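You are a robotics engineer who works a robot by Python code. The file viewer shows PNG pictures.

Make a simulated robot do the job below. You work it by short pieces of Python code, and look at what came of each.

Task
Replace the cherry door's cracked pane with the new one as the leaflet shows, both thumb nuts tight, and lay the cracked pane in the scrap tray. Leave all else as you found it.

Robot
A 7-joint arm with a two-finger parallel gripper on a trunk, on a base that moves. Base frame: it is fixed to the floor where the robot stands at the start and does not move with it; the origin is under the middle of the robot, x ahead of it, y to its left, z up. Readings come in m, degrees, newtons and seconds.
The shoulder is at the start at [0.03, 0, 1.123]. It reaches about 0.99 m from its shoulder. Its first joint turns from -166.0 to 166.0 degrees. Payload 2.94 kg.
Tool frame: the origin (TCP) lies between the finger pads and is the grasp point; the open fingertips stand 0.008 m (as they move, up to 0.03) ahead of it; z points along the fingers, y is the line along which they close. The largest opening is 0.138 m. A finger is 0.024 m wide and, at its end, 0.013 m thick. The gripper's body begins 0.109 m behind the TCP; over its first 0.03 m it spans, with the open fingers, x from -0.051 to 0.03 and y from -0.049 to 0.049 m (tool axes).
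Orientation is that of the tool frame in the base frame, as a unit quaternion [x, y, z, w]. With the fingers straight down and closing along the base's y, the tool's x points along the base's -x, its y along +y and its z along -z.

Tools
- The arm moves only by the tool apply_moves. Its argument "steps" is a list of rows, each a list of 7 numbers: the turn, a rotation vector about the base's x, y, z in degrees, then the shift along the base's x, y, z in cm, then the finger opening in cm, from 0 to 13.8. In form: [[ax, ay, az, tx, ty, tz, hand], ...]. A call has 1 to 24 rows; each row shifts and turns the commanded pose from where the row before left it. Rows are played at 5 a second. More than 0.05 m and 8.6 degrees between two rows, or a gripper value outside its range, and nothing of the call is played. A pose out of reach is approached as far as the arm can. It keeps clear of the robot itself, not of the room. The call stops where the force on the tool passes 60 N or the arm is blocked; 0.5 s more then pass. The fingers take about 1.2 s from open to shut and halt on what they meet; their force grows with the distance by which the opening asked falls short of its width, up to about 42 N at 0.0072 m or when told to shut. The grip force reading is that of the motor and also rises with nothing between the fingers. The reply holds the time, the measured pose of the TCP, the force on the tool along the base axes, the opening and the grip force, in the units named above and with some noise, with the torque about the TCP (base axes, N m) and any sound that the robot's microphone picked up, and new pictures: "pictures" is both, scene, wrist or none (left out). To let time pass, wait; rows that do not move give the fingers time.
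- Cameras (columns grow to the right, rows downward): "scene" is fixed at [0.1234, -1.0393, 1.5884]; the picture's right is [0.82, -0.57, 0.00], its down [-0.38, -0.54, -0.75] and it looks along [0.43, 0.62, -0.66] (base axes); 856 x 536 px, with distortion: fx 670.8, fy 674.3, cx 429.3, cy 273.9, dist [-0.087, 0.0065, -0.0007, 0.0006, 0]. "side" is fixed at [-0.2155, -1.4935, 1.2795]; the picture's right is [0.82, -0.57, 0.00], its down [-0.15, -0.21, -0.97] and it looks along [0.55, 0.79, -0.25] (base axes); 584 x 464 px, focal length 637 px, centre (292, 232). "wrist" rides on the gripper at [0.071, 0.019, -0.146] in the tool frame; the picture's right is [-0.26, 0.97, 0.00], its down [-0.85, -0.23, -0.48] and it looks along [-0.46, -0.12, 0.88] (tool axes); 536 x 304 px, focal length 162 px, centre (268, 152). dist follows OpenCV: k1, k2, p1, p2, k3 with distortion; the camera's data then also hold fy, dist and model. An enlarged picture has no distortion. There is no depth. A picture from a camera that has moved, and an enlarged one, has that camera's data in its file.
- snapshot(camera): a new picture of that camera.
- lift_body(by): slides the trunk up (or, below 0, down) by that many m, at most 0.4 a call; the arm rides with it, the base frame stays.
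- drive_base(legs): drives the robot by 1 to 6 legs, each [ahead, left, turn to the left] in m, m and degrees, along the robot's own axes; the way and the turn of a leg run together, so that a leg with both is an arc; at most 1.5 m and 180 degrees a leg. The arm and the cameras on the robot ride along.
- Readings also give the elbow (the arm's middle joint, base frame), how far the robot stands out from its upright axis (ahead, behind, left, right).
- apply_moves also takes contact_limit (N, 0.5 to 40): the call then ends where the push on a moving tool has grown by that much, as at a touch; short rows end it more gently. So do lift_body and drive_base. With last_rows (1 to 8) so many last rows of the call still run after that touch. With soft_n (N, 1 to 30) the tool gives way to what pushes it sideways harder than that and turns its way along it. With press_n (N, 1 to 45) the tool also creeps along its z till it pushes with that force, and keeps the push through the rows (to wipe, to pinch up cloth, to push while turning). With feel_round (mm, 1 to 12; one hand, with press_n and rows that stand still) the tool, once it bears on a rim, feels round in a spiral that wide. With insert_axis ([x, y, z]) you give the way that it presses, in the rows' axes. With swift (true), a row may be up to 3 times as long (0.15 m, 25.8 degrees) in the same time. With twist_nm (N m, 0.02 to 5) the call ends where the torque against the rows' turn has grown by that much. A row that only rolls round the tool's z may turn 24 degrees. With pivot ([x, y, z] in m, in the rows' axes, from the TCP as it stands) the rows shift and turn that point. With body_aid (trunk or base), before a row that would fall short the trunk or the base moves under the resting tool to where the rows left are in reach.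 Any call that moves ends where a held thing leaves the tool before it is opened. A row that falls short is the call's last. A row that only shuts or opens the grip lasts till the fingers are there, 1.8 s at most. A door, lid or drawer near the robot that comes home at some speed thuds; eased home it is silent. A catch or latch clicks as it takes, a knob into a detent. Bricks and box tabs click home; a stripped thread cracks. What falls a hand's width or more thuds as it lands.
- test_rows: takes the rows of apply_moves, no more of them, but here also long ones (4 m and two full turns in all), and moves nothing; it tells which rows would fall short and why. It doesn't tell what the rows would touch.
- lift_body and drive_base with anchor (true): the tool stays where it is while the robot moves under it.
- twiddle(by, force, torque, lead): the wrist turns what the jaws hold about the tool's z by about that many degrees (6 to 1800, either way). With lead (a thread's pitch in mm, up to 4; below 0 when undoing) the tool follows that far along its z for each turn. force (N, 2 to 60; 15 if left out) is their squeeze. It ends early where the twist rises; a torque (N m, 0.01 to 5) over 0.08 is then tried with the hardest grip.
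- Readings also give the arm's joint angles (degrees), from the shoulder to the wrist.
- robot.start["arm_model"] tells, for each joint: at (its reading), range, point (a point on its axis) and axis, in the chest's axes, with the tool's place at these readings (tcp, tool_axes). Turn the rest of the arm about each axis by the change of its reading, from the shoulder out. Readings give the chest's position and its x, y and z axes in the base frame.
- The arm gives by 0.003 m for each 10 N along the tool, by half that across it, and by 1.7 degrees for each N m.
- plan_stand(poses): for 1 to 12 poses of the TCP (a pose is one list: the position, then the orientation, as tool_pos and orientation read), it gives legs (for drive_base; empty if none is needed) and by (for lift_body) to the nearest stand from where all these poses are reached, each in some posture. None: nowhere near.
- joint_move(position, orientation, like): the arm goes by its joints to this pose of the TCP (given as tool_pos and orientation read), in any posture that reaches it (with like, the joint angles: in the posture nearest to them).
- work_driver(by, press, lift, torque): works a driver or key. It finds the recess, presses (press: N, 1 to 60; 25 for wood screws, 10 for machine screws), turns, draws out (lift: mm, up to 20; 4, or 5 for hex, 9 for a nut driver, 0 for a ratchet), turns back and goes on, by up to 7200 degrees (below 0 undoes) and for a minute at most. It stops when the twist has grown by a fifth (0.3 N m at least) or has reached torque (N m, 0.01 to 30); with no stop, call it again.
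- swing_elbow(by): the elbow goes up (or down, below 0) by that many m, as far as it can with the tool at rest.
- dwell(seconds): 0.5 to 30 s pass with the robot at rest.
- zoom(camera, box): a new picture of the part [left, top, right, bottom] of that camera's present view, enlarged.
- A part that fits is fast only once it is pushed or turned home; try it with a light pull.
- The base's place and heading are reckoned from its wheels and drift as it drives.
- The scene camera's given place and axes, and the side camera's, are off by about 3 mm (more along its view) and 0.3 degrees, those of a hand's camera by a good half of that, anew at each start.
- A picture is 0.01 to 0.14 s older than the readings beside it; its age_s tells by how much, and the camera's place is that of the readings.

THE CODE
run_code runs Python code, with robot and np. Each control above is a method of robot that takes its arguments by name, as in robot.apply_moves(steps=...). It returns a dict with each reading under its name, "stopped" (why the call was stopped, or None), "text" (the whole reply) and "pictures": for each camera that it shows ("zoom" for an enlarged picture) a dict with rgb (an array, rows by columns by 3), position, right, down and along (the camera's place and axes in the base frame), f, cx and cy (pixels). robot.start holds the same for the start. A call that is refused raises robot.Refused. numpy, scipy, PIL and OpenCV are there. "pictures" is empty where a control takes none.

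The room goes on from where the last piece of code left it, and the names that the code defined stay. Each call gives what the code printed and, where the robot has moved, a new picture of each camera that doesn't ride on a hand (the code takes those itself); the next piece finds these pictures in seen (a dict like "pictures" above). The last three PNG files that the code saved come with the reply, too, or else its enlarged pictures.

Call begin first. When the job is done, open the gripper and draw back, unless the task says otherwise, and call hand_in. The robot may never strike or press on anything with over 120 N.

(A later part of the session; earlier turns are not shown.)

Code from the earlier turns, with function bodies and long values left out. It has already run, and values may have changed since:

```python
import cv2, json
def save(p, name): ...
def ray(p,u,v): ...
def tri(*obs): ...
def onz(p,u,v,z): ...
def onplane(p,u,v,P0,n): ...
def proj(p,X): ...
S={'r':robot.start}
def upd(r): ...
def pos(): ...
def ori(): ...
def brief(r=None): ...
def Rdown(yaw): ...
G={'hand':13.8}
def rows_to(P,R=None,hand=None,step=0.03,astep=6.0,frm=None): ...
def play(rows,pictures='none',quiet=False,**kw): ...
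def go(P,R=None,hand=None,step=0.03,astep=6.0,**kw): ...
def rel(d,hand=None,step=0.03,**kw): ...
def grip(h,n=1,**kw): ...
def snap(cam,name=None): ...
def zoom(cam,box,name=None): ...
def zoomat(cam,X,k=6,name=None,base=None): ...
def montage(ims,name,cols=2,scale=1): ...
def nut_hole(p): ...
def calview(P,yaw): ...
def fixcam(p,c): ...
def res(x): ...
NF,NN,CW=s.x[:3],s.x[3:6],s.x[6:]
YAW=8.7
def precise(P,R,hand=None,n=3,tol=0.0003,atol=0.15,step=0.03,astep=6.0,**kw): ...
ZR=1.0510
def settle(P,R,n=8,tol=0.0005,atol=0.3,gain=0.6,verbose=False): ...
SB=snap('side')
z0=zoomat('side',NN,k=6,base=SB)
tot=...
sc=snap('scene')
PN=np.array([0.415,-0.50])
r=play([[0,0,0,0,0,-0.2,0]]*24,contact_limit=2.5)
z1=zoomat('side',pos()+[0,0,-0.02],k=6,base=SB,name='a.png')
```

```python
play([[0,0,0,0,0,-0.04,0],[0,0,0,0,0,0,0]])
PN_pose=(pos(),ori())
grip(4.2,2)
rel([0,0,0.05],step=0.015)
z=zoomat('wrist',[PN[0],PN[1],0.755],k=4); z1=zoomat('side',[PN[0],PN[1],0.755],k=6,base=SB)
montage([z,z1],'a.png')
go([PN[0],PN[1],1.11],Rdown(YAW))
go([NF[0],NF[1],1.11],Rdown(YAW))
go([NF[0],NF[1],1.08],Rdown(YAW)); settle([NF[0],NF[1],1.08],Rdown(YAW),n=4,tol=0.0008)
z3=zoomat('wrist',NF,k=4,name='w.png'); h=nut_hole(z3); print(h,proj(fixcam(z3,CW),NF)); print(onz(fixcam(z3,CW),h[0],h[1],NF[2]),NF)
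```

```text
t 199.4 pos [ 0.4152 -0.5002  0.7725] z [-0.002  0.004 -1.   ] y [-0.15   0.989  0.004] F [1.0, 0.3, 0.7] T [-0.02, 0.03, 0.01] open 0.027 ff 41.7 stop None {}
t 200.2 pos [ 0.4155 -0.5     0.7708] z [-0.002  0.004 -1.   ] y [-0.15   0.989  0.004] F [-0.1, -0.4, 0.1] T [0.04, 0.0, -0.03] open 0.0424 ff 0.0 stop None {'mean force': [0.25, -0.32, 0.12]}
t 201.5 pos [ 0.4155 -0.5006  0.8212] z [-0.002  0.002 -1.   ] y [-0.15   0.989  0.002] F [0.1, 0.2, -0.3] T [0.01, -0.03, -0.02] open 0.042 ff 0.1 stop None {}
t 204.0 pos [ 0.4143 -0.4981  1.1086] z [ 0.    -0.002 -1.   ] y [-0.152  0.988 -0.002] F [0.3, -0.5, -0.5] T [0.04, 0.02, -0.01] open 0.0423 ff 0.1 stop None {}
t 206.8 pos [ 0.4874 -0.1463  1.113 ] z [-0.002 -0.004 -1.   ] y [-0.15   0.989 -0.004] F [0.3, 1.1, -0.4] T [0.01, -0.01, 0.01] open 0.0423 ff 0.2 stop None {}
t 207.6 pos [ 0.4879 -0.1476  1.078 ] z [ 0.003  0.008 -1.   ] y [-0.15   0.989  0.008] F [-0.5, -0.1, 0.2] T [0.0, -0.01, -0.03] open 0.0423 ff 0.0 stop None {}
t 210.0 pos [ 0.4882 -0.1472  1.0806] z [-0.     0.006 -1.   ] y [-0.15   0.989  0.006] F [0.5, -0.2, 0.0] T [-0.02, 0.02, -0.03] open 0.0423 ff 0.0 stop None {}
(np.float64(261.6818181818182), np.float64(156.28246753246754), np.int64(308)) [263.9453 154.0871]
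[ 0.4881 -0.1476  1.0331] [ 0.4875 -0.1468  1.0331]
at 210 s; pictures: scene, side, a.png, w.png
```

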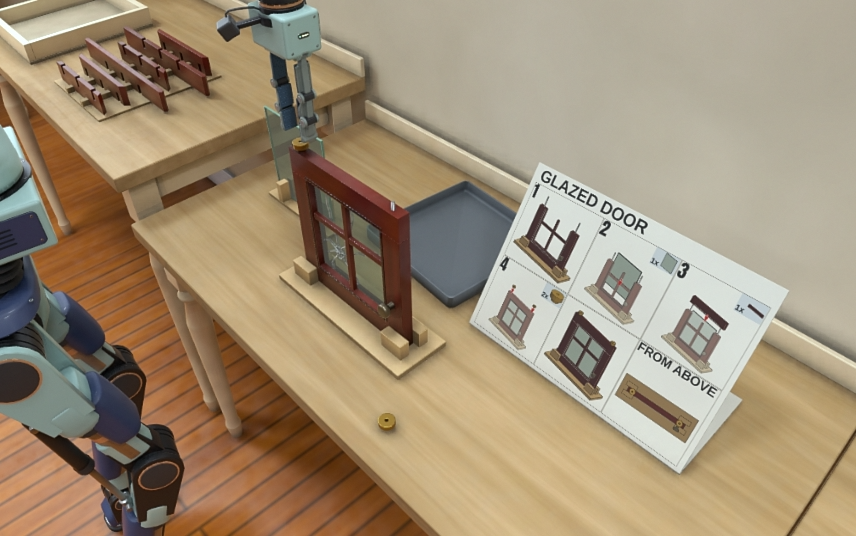

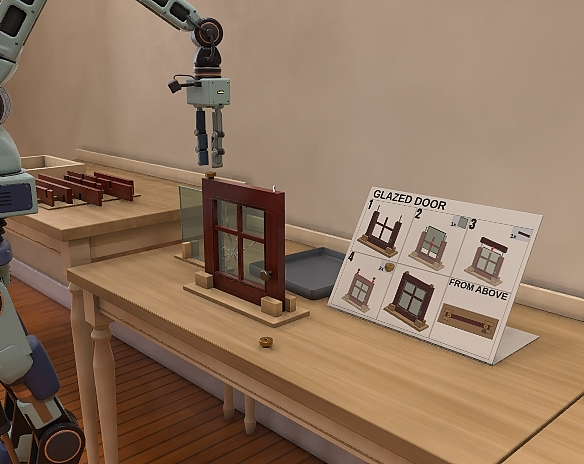

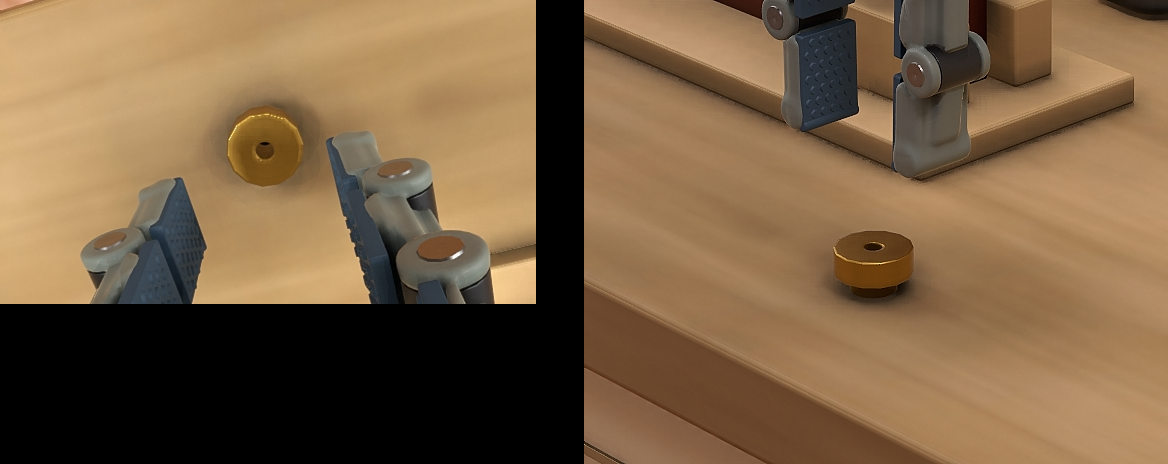

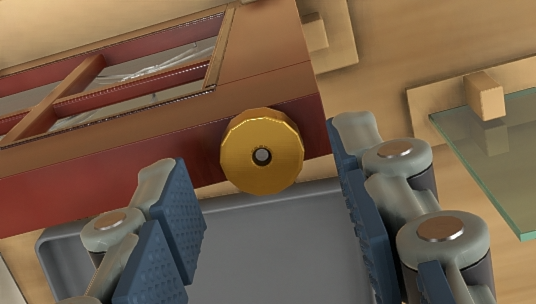

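```python
T=np.array([NF[0]+0.0002,NF[1]-0.0003,ZR+0.0035])
go(T,None,step=0.008,contact_limit=4); settle(T,Rdown(YAW),n=6,tol=0.0007,atol=0.4)
z0=zoomat('side',NF,k=6,base=SB)
r=upd(robot.twiddle(by=-360,force=15,torque=0.8,lead=-1.0)); G['hand']=r['opening']*100
brief(); print(r['text'].split('chest axes')[1].split('\n',1)[1])
z1=zoomat('side',NF,k=6,base=SB)
montage([z0,z1],'a.png',scale=1.4)
```

```text
t 211.4 pos [ 0.487  -0.1462  1.0548] z [-0.     0.006 -1.   ] y [-0.15   0.989  0.006] F [-0.1, -0.4, -0.3] T [0.0, -0.01, 0.03] open 0.0423 ff 0.0 stop None {}
t 214.1 pos [ 0.4876 -0.1473  1.0547] z [-0.     0.004 -1.   ] y [-0.156  0.988  0.004] F [0.2, -1.1, 0.6] T [0.01, -0.01, -0.05] open 0.0423 ff 0.0 stop None {}
t 246.0 pos [ 0.4877 -0.1476  1.0546] z [ 0.002 -0.004 -1.   ] y [-0.148  0.989 -0.004] F [-0.7, 0.2, 0.0] T [0.01, 0.01, 0.03] open 0.0403 ff 0.0 stop None {'mean force': [-0.22, -0.14, -0.02]}
fingers rolled: -360.0
strokes: 4
at 246 s; pictures: scene, side, a.png
```

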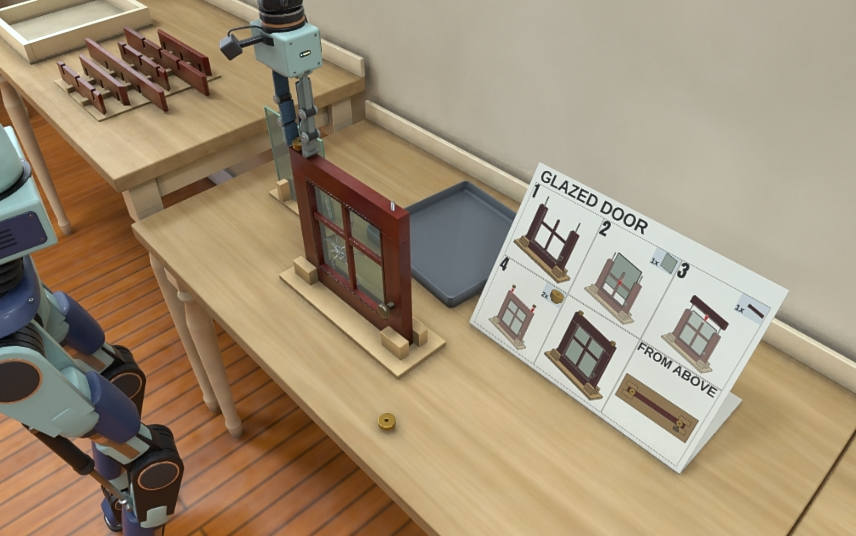

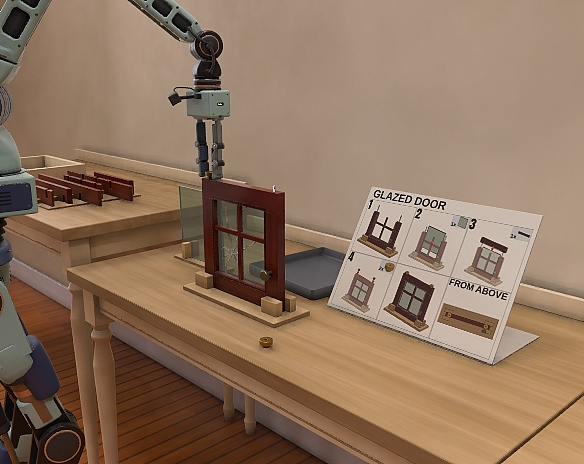

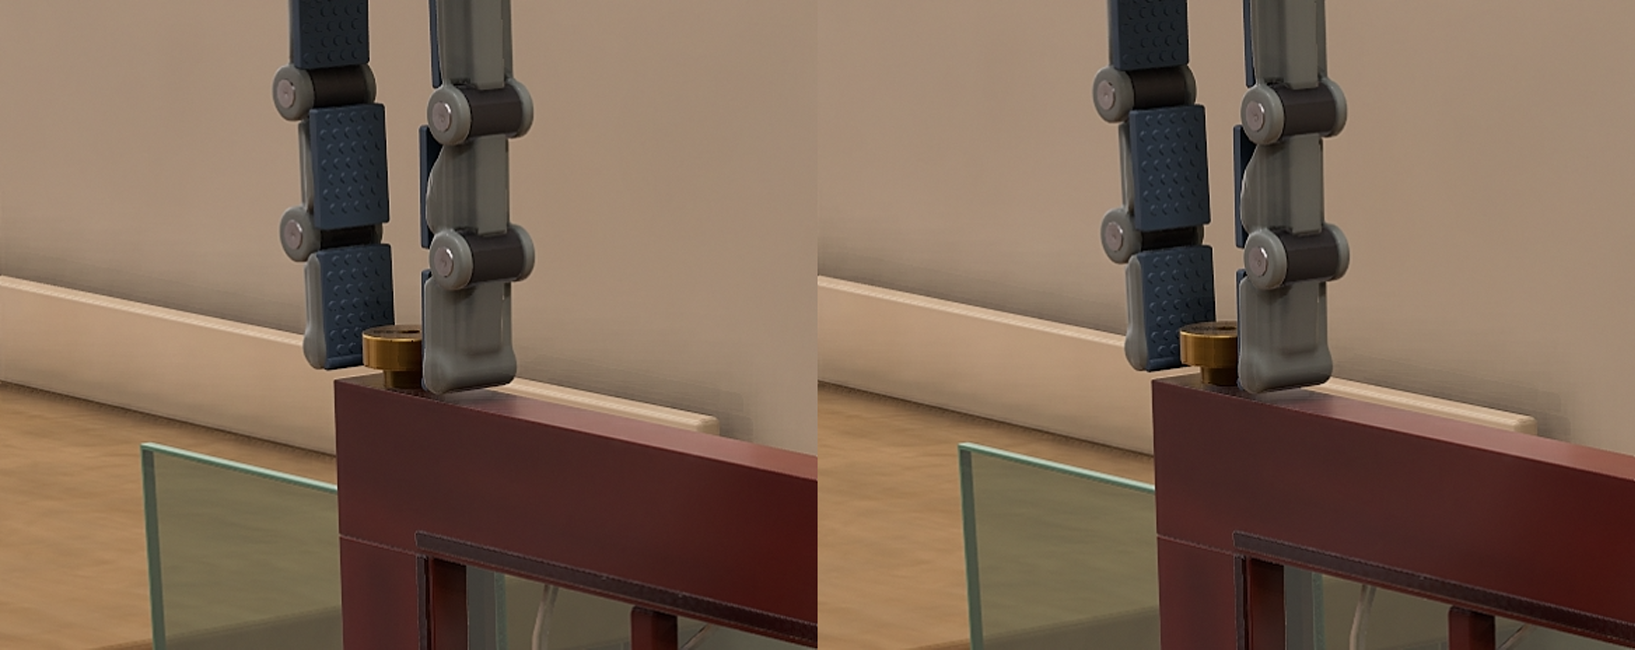

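```python
tot=360
for i in range(3):
    r=upd(robot.twiddle(by=-1800,force=15,lead=-1.0)); G['hand']=r['opening']*100
    tot+=abs(r['fingers rolled']); brief(); print(r['text'].split('chest axes')[1].split('\n',1)[1],tot)
    if r['stopped'] or r['finger_force']>3: break
z1=zoomat('side',NF,k=6,base=SB)
montage([z0,z1],'a.png',scale=1.4)
```

```text
t 316.1 pos [ 0.4879 -0.1473  1.0564] z [ 0.004  0.014 -1.   ] y [-0.016 -1.    -0.014] F [0.0, -0.2, -0.6] T [0.03, 0.01, -0.02] open 0.0401 ff 0.1 stop None {'mean force': [-0.19, -0.19, 0.17]}
fingers rolled: -1070.0
strokes: 7 1430.0
t 331.2 pos [ 0.4884 -0.1486  1.0605] z [ 0.004  0.014 -1.   ] y [-0.016 -1.    -0.014] F [-1.2, -0.3, 0.2] T [0.02, 0.0, 0.03] open 0.0265 ff 41.9 stop it has come off its thread and is still held {}
fingers rolled: -180.0
strokes: 2
stopped: it has come off its thread and is still held 1610.0
at 331 s; pictures: scene, side, a.png
```

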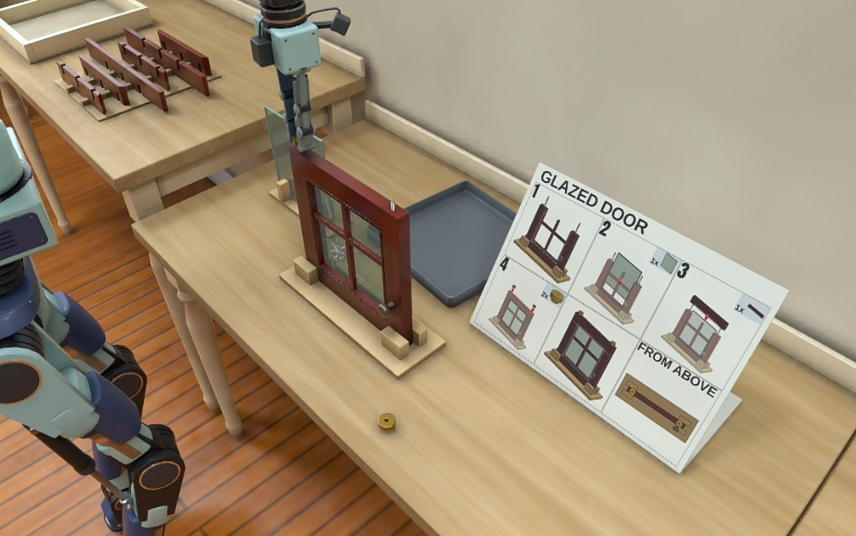

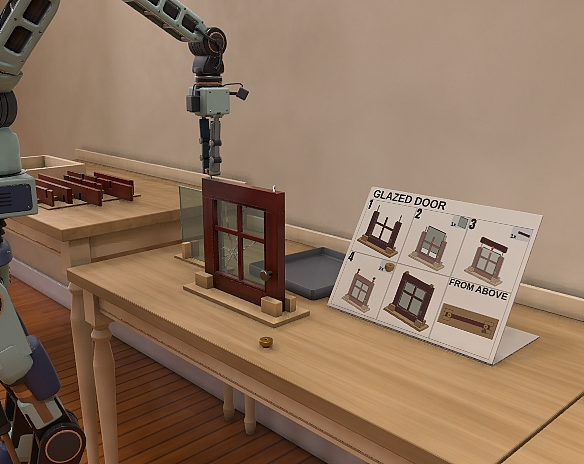

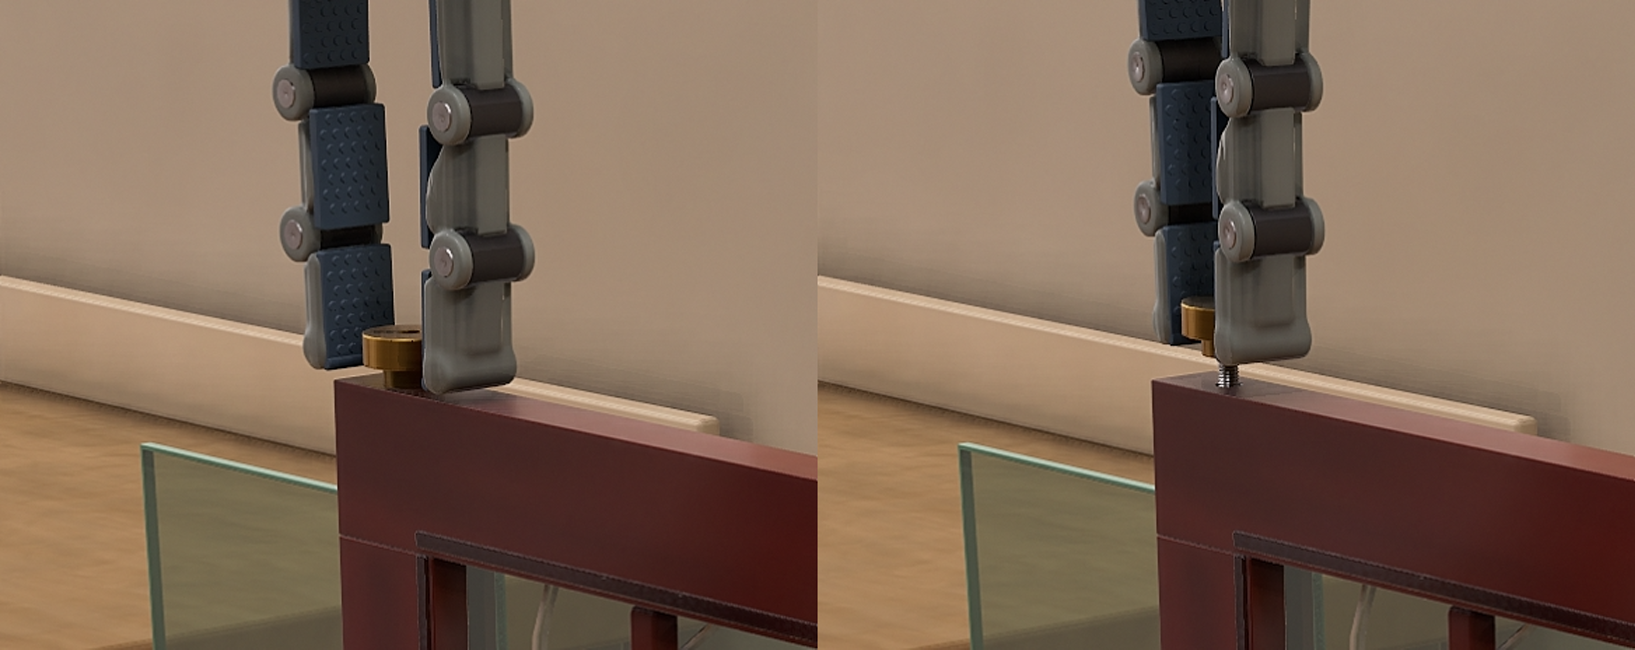

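```python
G['hand']=0
r=play([[0,0,0,0,0,0.3,0]]*5+[[0,0,0,0,0,1.5,0]]*3,contact_limit=6)
print(r['text'])
z=zoomat('wrist',pos()+[0,0,-0.025],k=3)
z1=zoomat('side',NF+[0,0,0.02],k=6,base=SB)
montage([z,z1],'a.png')
```

```text
t 334.5 pos [ 0.4894 -0.1475  1.1214] z [ 0.006  0.014 -1.   ] y [-0.018 -1.    -0.014] F [1.2, 0.2, 0.0] T [0.01, 0.02, 0.04] open 0.0265 ff 42.1 stop None {}
t: 334.5
tool_pos: [0.4894, -0.1475, 1.1214]
orientation: [1.0, -0.009, 0.003, -0.007]
force: [1.2, 0.2, 0.0]
torque: [0.01, 0.02, 0.04]
opening: 0.0265
finger_force: 42.1
joint angles: [67.4, 38.8, 71.0, 97.7, -37.8, 71.7, -166.7]
elbow: [0.15, -0.2042, 1.4747]
joints allow a turn about the tool's z of: [360.0, -20.0]
trunk travel left (down, up): [-0.422, 0.031]
robot x, y, heading: [-0.0014, -0.0005, -0.2]
stands out: [0.585, 0.283, 0.283, 0.283]
chest position: [0.0, 0.0003, 1.2018]
chest axes: [[1.0, 0.0, -0.0001], [0.0, 1.0, -0.0001], [0.0001, 0.0001, 1.0]]
at 334 s; pictures: scene, side, a.png
```

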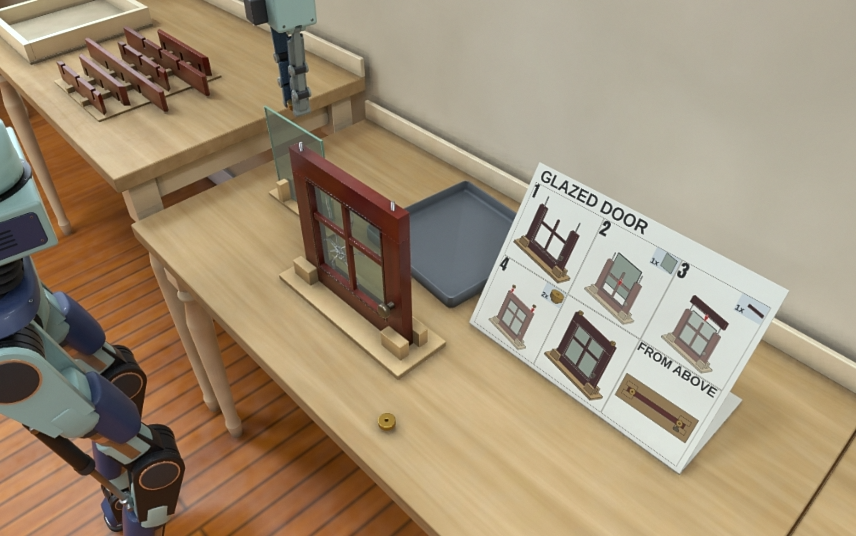

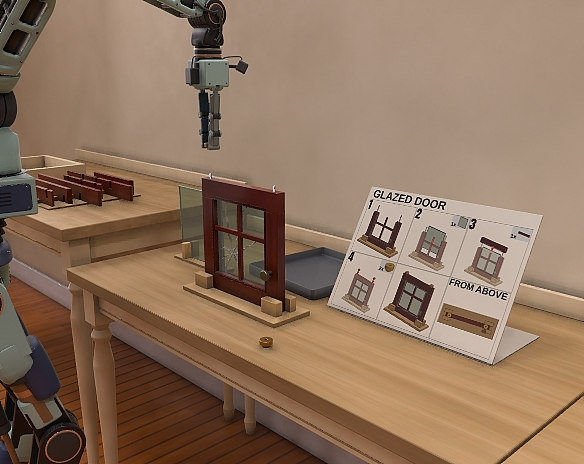

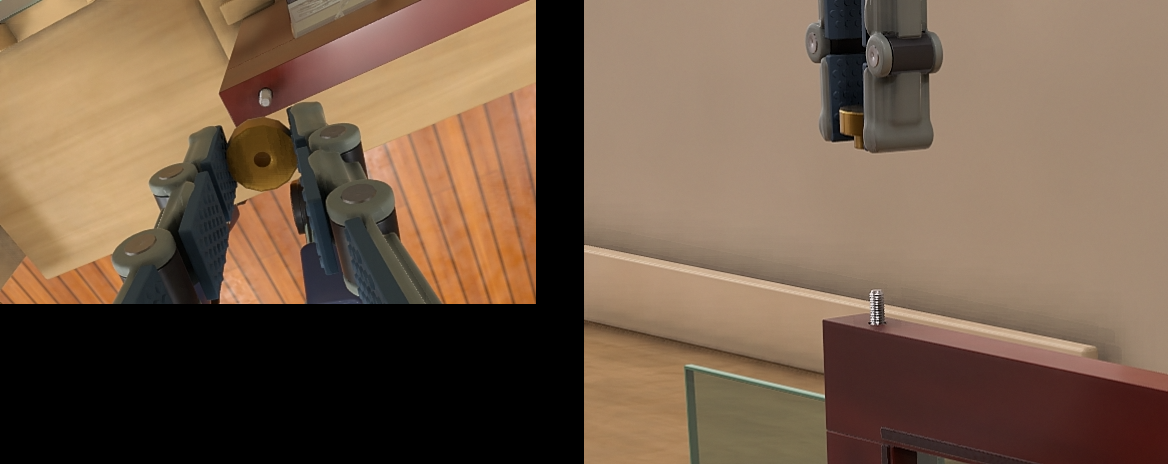

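```python
PF=np.array([0.402,-0.42])
go([0.45,-0.28,1.12],Rdown(95))
go([PF[0],PF[1],1.12],Rdown(YAW)); print(S['r']['joint angles'])
go([PF[0],PF[1],0.80],Rdown(YAW))
settle([PF[0],PF[1],0.80],Rdown(YAW),n=3,tol=0.001)
r=play([[0,0,0,0,0,-0.2,0]]*24,contact_limit=2.5)
grip(0,3)
z1=zoomat('side',pos()+[0,0,-0.02],k=6,base=SB,name='a.png')
```

```text
t 337.8 pos [ 0.4505 -0.2825  1.1205] z [-0.     0.003 -1.   ] y [-0.996 -0.092 -0.   ] F [-0.4, -1.1, 0.4] T [-0.03, -0.01, -0.01] open 0.0265 ff 41.7 stop None {}
t 341.1 pos [ 0.4005 -0.4181  1.1198] z [-0.002  0.002 -1.   ] y [-0.15   0.989  0.002] F [-0.5, -0.7, -1.6] T [-0.05, 0.03, 0.05] open 0.0265 ff 41.8 stop None {}
[67.7, 35.1, 29.6, 79.3, -17.5, 70.2, -45.2]
t 343.8 pos [ 0.4036 -0.421   0.8005] z [ 0.  0. -1.] y [-0.152  0.988  0.   ] F [0.9, 0.0, 1.1] T [-0.02, -0.03, -0.01] open 0.0265 ff 41.6 stop None {}
t 345.2 pos [ 0.4025 -0.4203  0.7997] z [ 0.  0. -1.] y [-0.152  0.988  0.   ] F [0.0, 0.3, -0.4] T [-0.03, 0.0, 0.0] open 0.0265 ff 41.3 stop None {}
t 349.0 pos [ 0.4025 -0.421   0.7704] z [ 0.  0. -1.] y [-0.152  0.988  0.   ] F [0.4, 0.0, -0.6] T [-0.02, -0.01, 0.0] open 0.0265 ff 41.8 stop stopped in row 16: the force on the tool changed by as much as was asked; the commanded pose now lies on the row's line, as far along as the tool got {}
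t 349.6 pos [ 0.4024 -0.4211  0.7704] z [ 0.  0. -1.] y [-0.152  0.988  0.   ] F [0.0, 0.3, 0.3] T [0.04, -0.03, 0.0] open 0.0265 ff 42.1 stop None {'mean force': [0.25, 0.08, 0.12]}
at 350 s; pictures: scene, side, a.png
```

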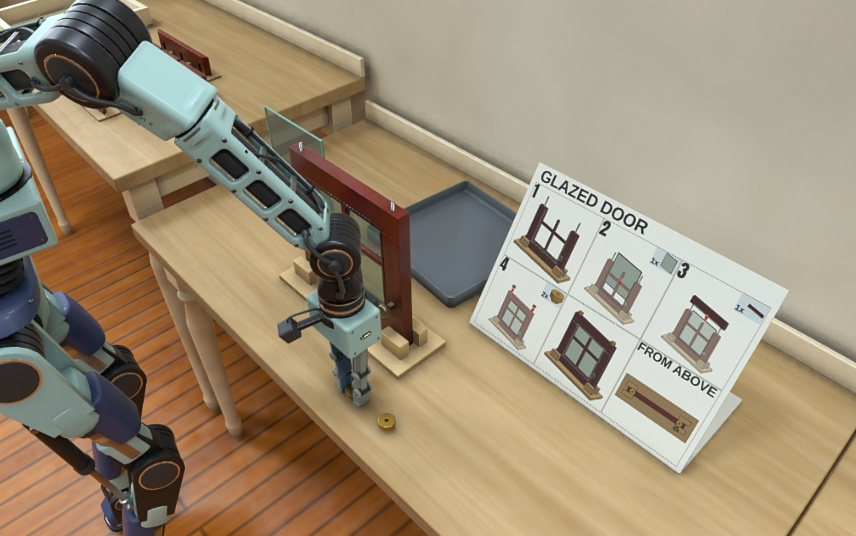

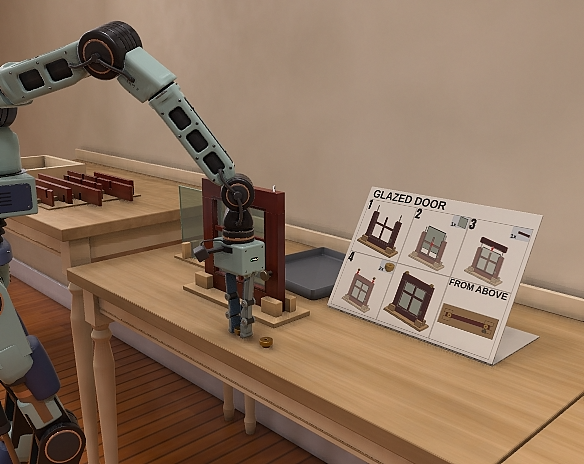

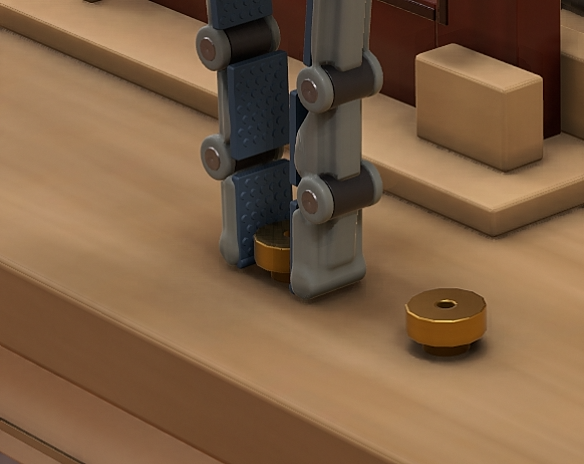

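```python
PF_pose=(pos(),ori())
grip(4.2,2)
rel([0,0,0.05],step=0.015)
go([PF[0],PF[1],1.11],Rdown(YAW))
C=(NF+NN)/2; RR=Rdown(YAW-90)
go([C[0],C[1],1.10],RR,hand=4.5); settle([C[0],C[1],1.10],RR,n=4,tol=0.0008); print(S['r']['joint angles'])
base=snap('wrist','w.png')
ims=[]
for X in (NF,NN):
    z=zoomat('wrist',X,k=6,base=base); im=z['rgb'].copy(); u,v=proj(fixcam(z,CW),X+[0,0,-0.001]); print(u,v); cv2.drawMarker(im,(int(round(u)),int(round(v))),(0,0,255),cv2.MARKER_CROSS,14,1); ims.append(im)
montage(ims,'a.png',scale=1.5)
```

```text
t 350.6 pos [ 0.4024 -0.4211  0.7704] z [ 0.  0. -1.] y [-0.152  0.988  0.   ] F [-0.2, -0.1, 0.5] T [0.02, -0.03, -0.03] open 0.0418 ff 0.3 stop None {'mean force': [0.07, -0.01, 0.23]}
t 351.9 pos [ 0.4017 -0.4207  0.8197] z [ 0.  0. -1.] y [-0.15   0.989  0.   ] F [0.0, -0.7, 0.3] T [0.01, 0.02, -0.01] open 0.0418 ff 0.1 stop None {}
t 354.3 pos [ 0.4023 -0.4181  1.1105] z [ 0.  0. -1.] y [-0.152  0.988  0.   ] F [0.8, -0.5, 0.6] T [0.02, 0.02, 0.01] open 0.0418 ff 0.1 stop None {}
t 357.8 pos [ 0.503  -0.2584  1.0982] z [-0.006 -0.    -1.   ] y [ 0.989  0.145 -0.006] F [0.8, 0.5, -0.1] T [0.0, 0.05, 0.0] open 0.0449 ff 0.1 stop None {}
t 359.9 pos [ 0.5055 -0.2583  1.1034] z [ 0.004  0.002 -1.   ] y [0.988 0.152 0.004] F [0.5, -0.8, -0.7] T [-0.01, 0.04, 0.03] open 0.0449 ff 0.6 stop None {}
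[36.3, 30.7, 11.0, 85.7, -6.0, 64.1, 57.0]
265.6432364645485 161.1994690527015
265.73335784700765 153.43523916080056
at 360 s; pictures: scene, side, w.png, a.png
```

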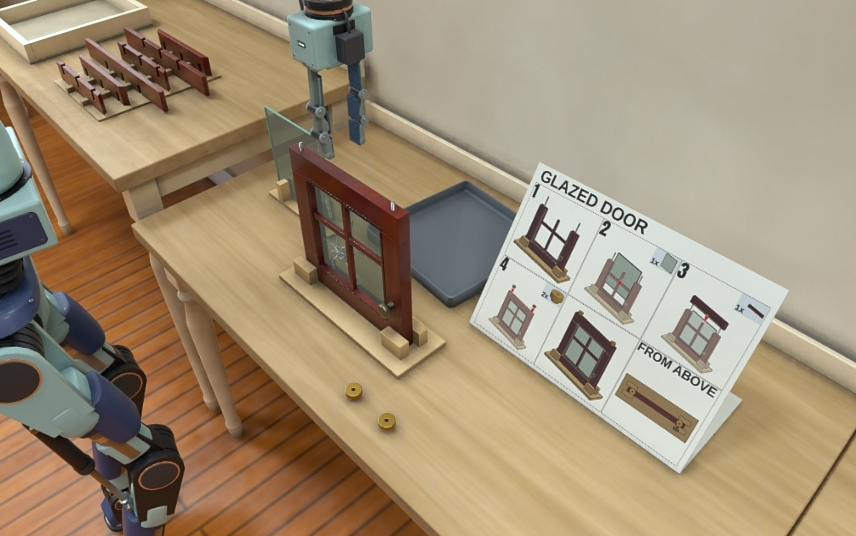

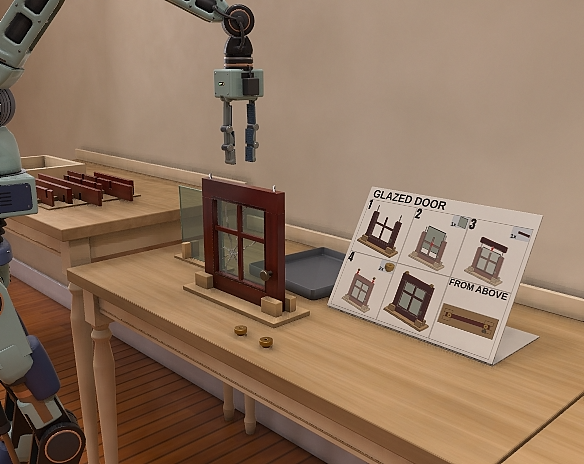

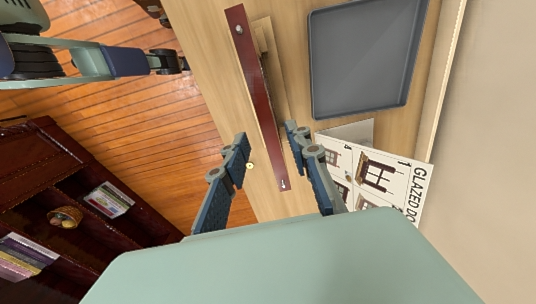

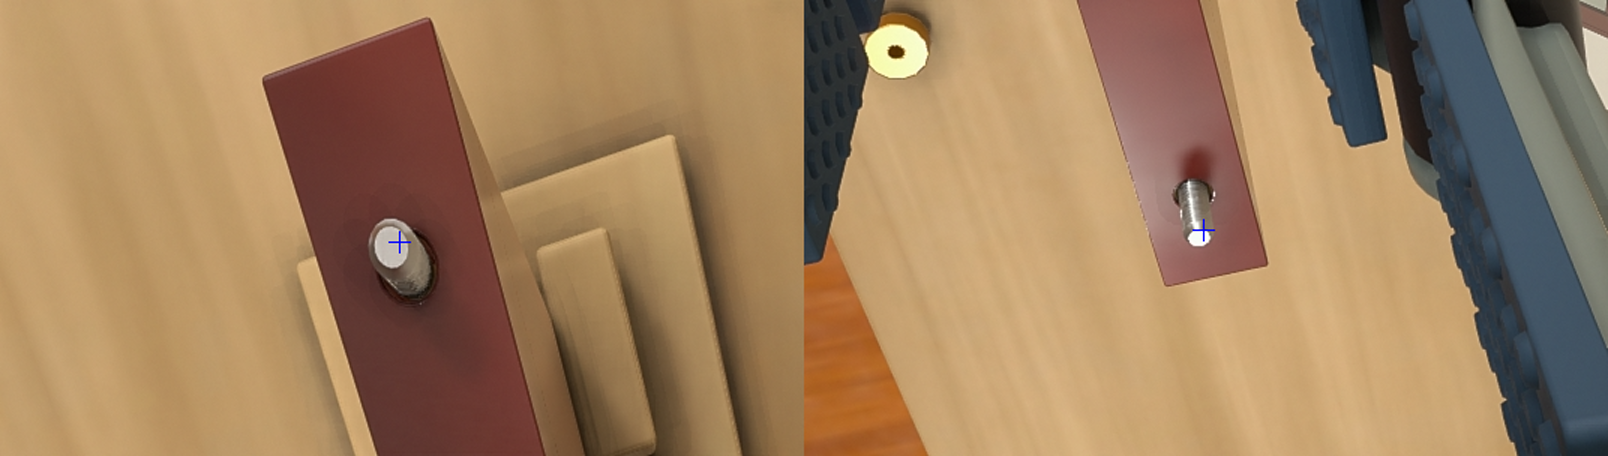

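```python
T=np.array([C[0],C[1],1.023])
go(T+[0,0,0.01],RR,step=0.015,contact_limit=5); go(T,RR,step=0.01); settle(T,RR,n=8,tol=0.0007,atol=0.35)
grip(2.6,1); grip(0,1); r=grip(0,3)
RAIL_grip=(pos(),ori())
REF={}
base=snap('wrist','w.png'); REF['rail_w']=base
REF['rail_zN']=zoomat('wrist',NN,k=6,base=base); REF['rail_zF']=zoomat('wrist',NF,k=6,base=base)
montage([REF['rail_zF'],REF['rail_zN']],'a.png',scale=1.5)
zoomat('side',C,k=4,base=SB,name='b.png')
```

```text
t 363.1 pos [ 0.5033 -0.257   1.0304] z [ 0.004  0.002 -1.   ] y [0.989 0.151 0.004] F [0.0, -0.3, -1.1] T [0.01, 0.0, 0.02] open 0.0449 ff 0.1 stop None {}
t 363.8 pos [ 0.5063 -0.2583  1.0244] z [-0.01   0.001 -1.   ] y [ 0.988  0.155 -0.01 ] F [0.4, -0.6, 0.9] T [-0.01, -0.04, 0.0] open 0.0449 ff 0.1 stop None {}
t 364.7 pos [ 0.5045 -0.2585  1.0227] z [ 0.001  0.002 -1.   ] y [0.988 0.152 0.002] F [-0.3, -0.2, 0.3] T [-0.02, -0.05, -0.02] open 0.0449 ff 0.1 stop None {}
t 365.4 pos [ 0.505  -0.2584  1.0226] z [ 0.001  0.002 -1.   ] y [0.988 0.152 0.002] F [-0.7, 0.9, 0.5] T [0.02, 0.02, 0.01] open 0.026 ff 0.0 stop None {'mean force': [0.31, -0.14, 0.04]}
t 366.1 pos [ 0.5047 -0.2579  1.0218] z [ 0.001  0.002 -1.   ] y [0.988 0.152 0.002] F [0.2, 0.2, 0.0] T [-0.01, -0.01, 0.0] open 0.0221 ff 42.5 stop None {'mean force': [-0.08, 0.1, -0.11]}
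t 366.8 pos [ 0.5046 -0.2579  1.0218] z [ 0.001  0.002 -1.   ] y [0.988 0.152 0.002] F [-0.1, 0.7, 1.2] T [0.12, -0.01, 0.04] open 0.0221 ff 41.7 stop None {'mean force': [0.35, 0.06, -0.09]}
at 367 s; pictures: scene, side, w.png, a.png, b.png
```

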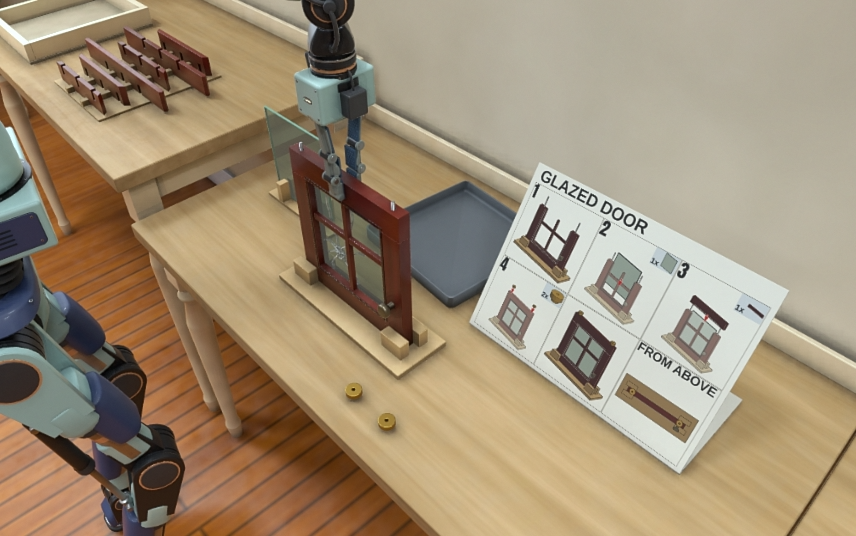

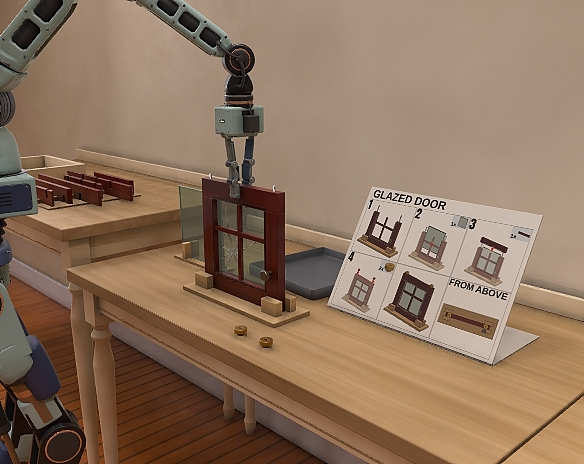

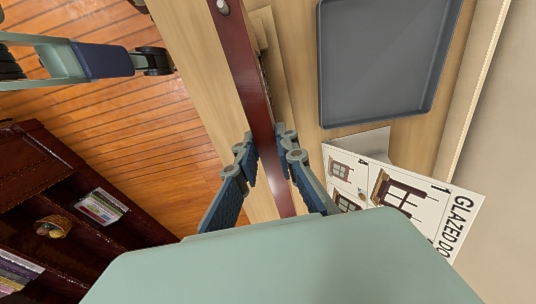

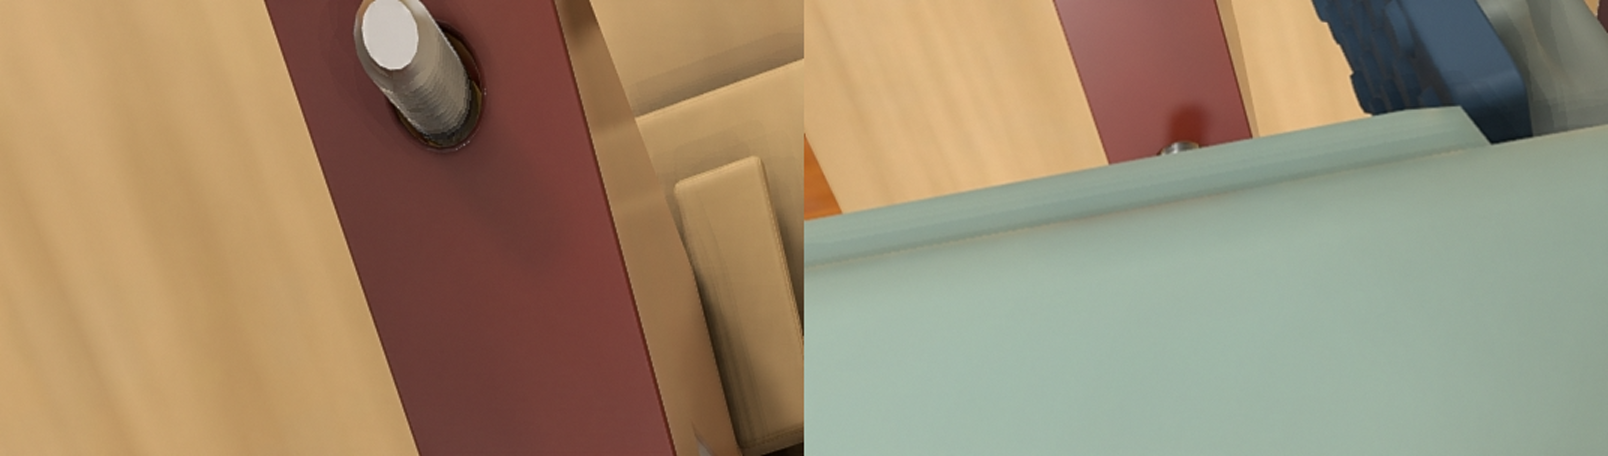

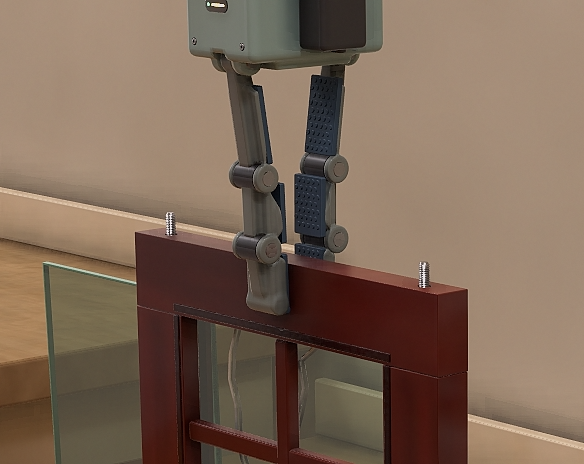

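```python
SC=snap('scene')
def railviews():
    d={}
    d['pose']=(pos(),ori())
    d['siF']=zoomat('side',NF+[0,0,0.0],k=6,base=SB); d['siN']=zoomat('side',NN,k=6,base=SB)
    d['scF']=zoom('scene',[232,100,375,190]); d['scN']=zoom('scene',[320,155,463,245])
    d['w']=zoom('wrist',[178,0,268,51])
    return d
REF['r0']=railviews()
r=play([[0,0,0,0,0,0.25,0]]*8,contact_limit=10); grip(0,3)
r=play([[0,0,0,0,0,0.4,0]]*8,contact_limit=8); grip(0,3)
REF['r1']=d=railviews()
montage([d['siF'],d['siN']],'a.png');montage([d['scF'],d['scN']],'b.png');save(d['w'],'w.png')
```

```text
t 368.7 pos [ 0.5035 -0.2571  1.0421] z [ 0.001  0.002 -1.   ] y [0.988 0.152 0.002] F [-0.7, -0.3, -2.5] T [-0.06, 0.0, 0.01] open 0.0221 ff 42.6 stop None {}
t 369.4 pos [ 0.5038 -0.2573  1.0419] z [ 0.001  0.002 -1.   ] y [0.988 0.152 0.002] F [-0.8, 0.3, -1.5] T [0.02, -0.02, 0.01] open 0.0221 ff 41.8 stop None {'mean force': [0.27, -0.02, -1.42]}
t 371.5 pos [ 0.5037 -0.258   1.0743] z [ 0.001  0.002 -1.   ] y [0.988 0.152 0.002] F [-0.7, -0.5, -1.6] T [-0.03, 0.0, 0.01] open 0.0221 ff 41.6 stop None {}
t 372.2 pos [ 0.5037 -0.2581  1.0743] z [ 0.001  0.002 -1.   ] y [0.988 0.152 0.002] F [-0.4, 0.0, -1.1] T [0.03, 0.02, -0.03] open 0.0221 ff 41.7 stop None {'mean force': [-0.13, 0.24, -1.5]}
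at 372 s; pictures: scene, side, a.png, b.png, w.png
```

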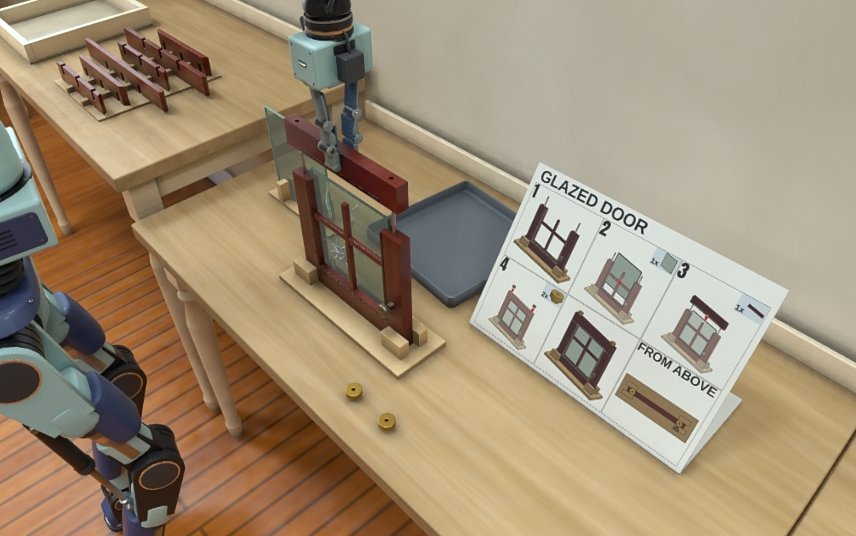

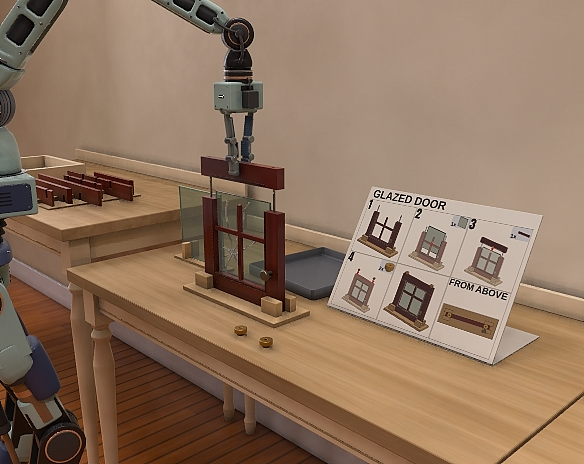

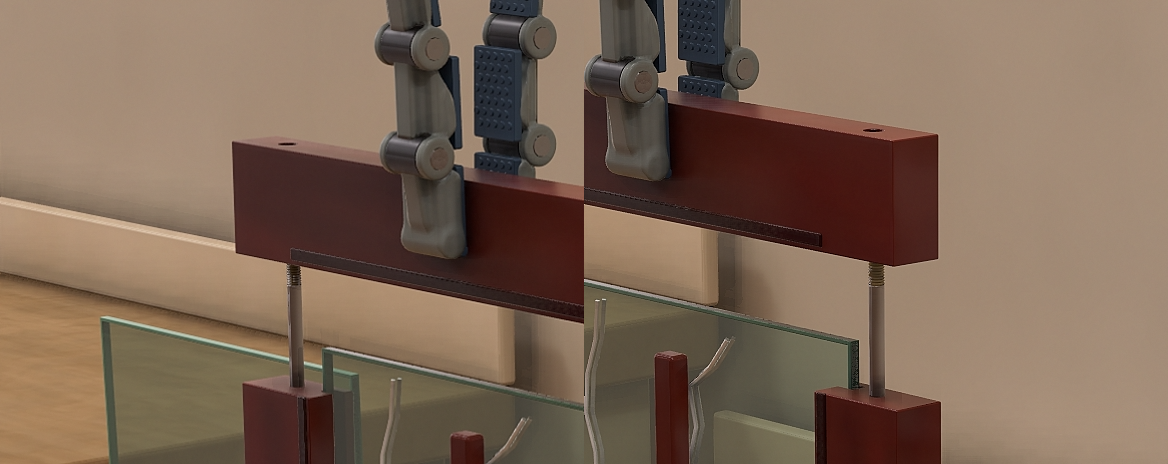

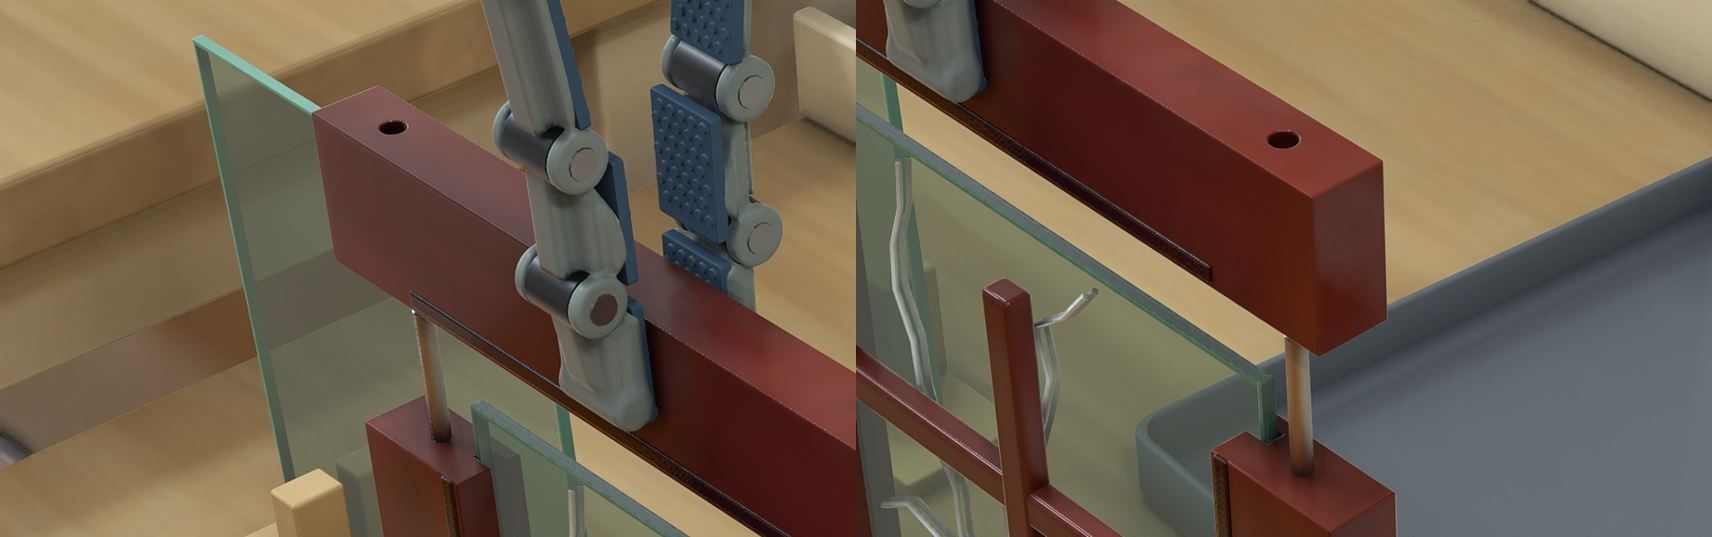

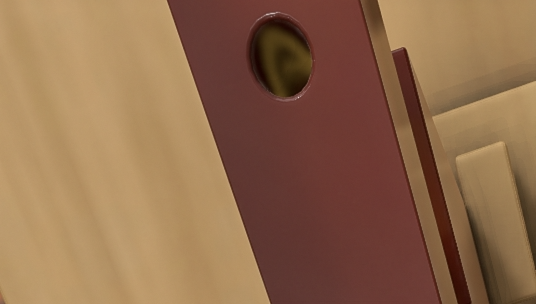

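```python
r=play([[0,0,0,0,0,0.3,0]]*3,contact_limit=8); grip(0,3)
REF['r2']=d=railviews()
montage([d['siF'],d['siN']],'a.png')
r=play([[0,0,0,0,0,0.5,0]]*6,contact_limit=8)
PR=np.array([0.350,0.02])
go([0.40,-0.20,1.115],RR)
go([PR[0],PR[1],1.10],RR)
go([PR[0],PR[1],0.86],RR)
snap('wrist','w.png'); print(S['r']['text'])
```

```text
t 373.2 pos [ 0.504  -0.2584  1.084 ] z [ 0.001  0.002 -1.   ] y [0.988 0.152 0.002] F [0.3, 0.1, -1.9] T [-0.04, 0.02, 0.05] open 0.0221 ff 42.1 stop None {}
t 373.8 pos [ 0.5042 -0.2584  1.0838] z [ 0.001  0.002 -1.   ] y [0.988 0.152 0.002] F [-0.2, -0.4, -1.3] T [0.01, 0.04, 0.01] open 0.0221 ff 42.0 stop None {'mean force': [0.09, -0.14, -1.18]}
t 375.4 pos [ 0.5042 -0.2583  1.112 ] z [ 0.001  0.002 -1.   ] y [0.988 0.152 0.002] F [-0.5, -0.5, -1.3] T [0.03, 0.02, 0.02] open 0.0221 ff 41.3 stop None {}
t 376.8 pos [ 0.4009 -0.1994  1.1157] z [ 0.001  0.002 -1.   ] y [0.988 0.152 0.002] F [-0.4, 0.2, -1.0] T [0.0, -0.01, -0.02] open 0.0221 ff 41.9 stop None {}
t 378.9 pos [0.3487 0.018  1.1004] z [-0.004 -0.002 -1.   ] y [ 0.989  0.15  -0.004] F [-0.5, -0.4, -1.7] T [0.0, 0.0, 0.02] open 0.0221 ff 41.4 stop None {}
t 381.1 pos [0.351  0.0207 0.8587] z [ 0.002 -0.001 -1.   ] y [0.989 0.15  0.001] F [-0.3, -0.4, -1.6] T [-0.02, -0.03, 0.0] open 0.0221 ff 41.8 stop None {}
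t: 381.1
tool_pos: [0.351, 0.0207, 0.8587]
orientation: [0.652, 0.758, 0.0, 0.001]
force: [-0.3, -0.4, -1.6]
torque: [-0.02, -0.03, 0.0]
opening: 0.0221
finger_force: 41.8
joint angles: [2.3, 36.4, 6.3, 135.9, -25.9, 8.9, 109.8]
elbow: [0.2711, -0.0073, 1.4766]
joints allow a turn about the tool's z of: [160.0, -330.0]
trunk travel left (down, up): [-0.423, 0.031]
robot x, y, heading: [-0.0014, -0.0005, -0.2]
stands out: [0.403, 0.283, 0.283, 0.283]
chest position: [-0.0008, -0.0011, 1.2026]
chest axes: [[1.0, 0.0, 0.0002], [0.0, 1.0, -0.0001], [-0.0002, 0.0001, 1.0]]
at 381 s; pictures: scene, side, a.png, w.png
```

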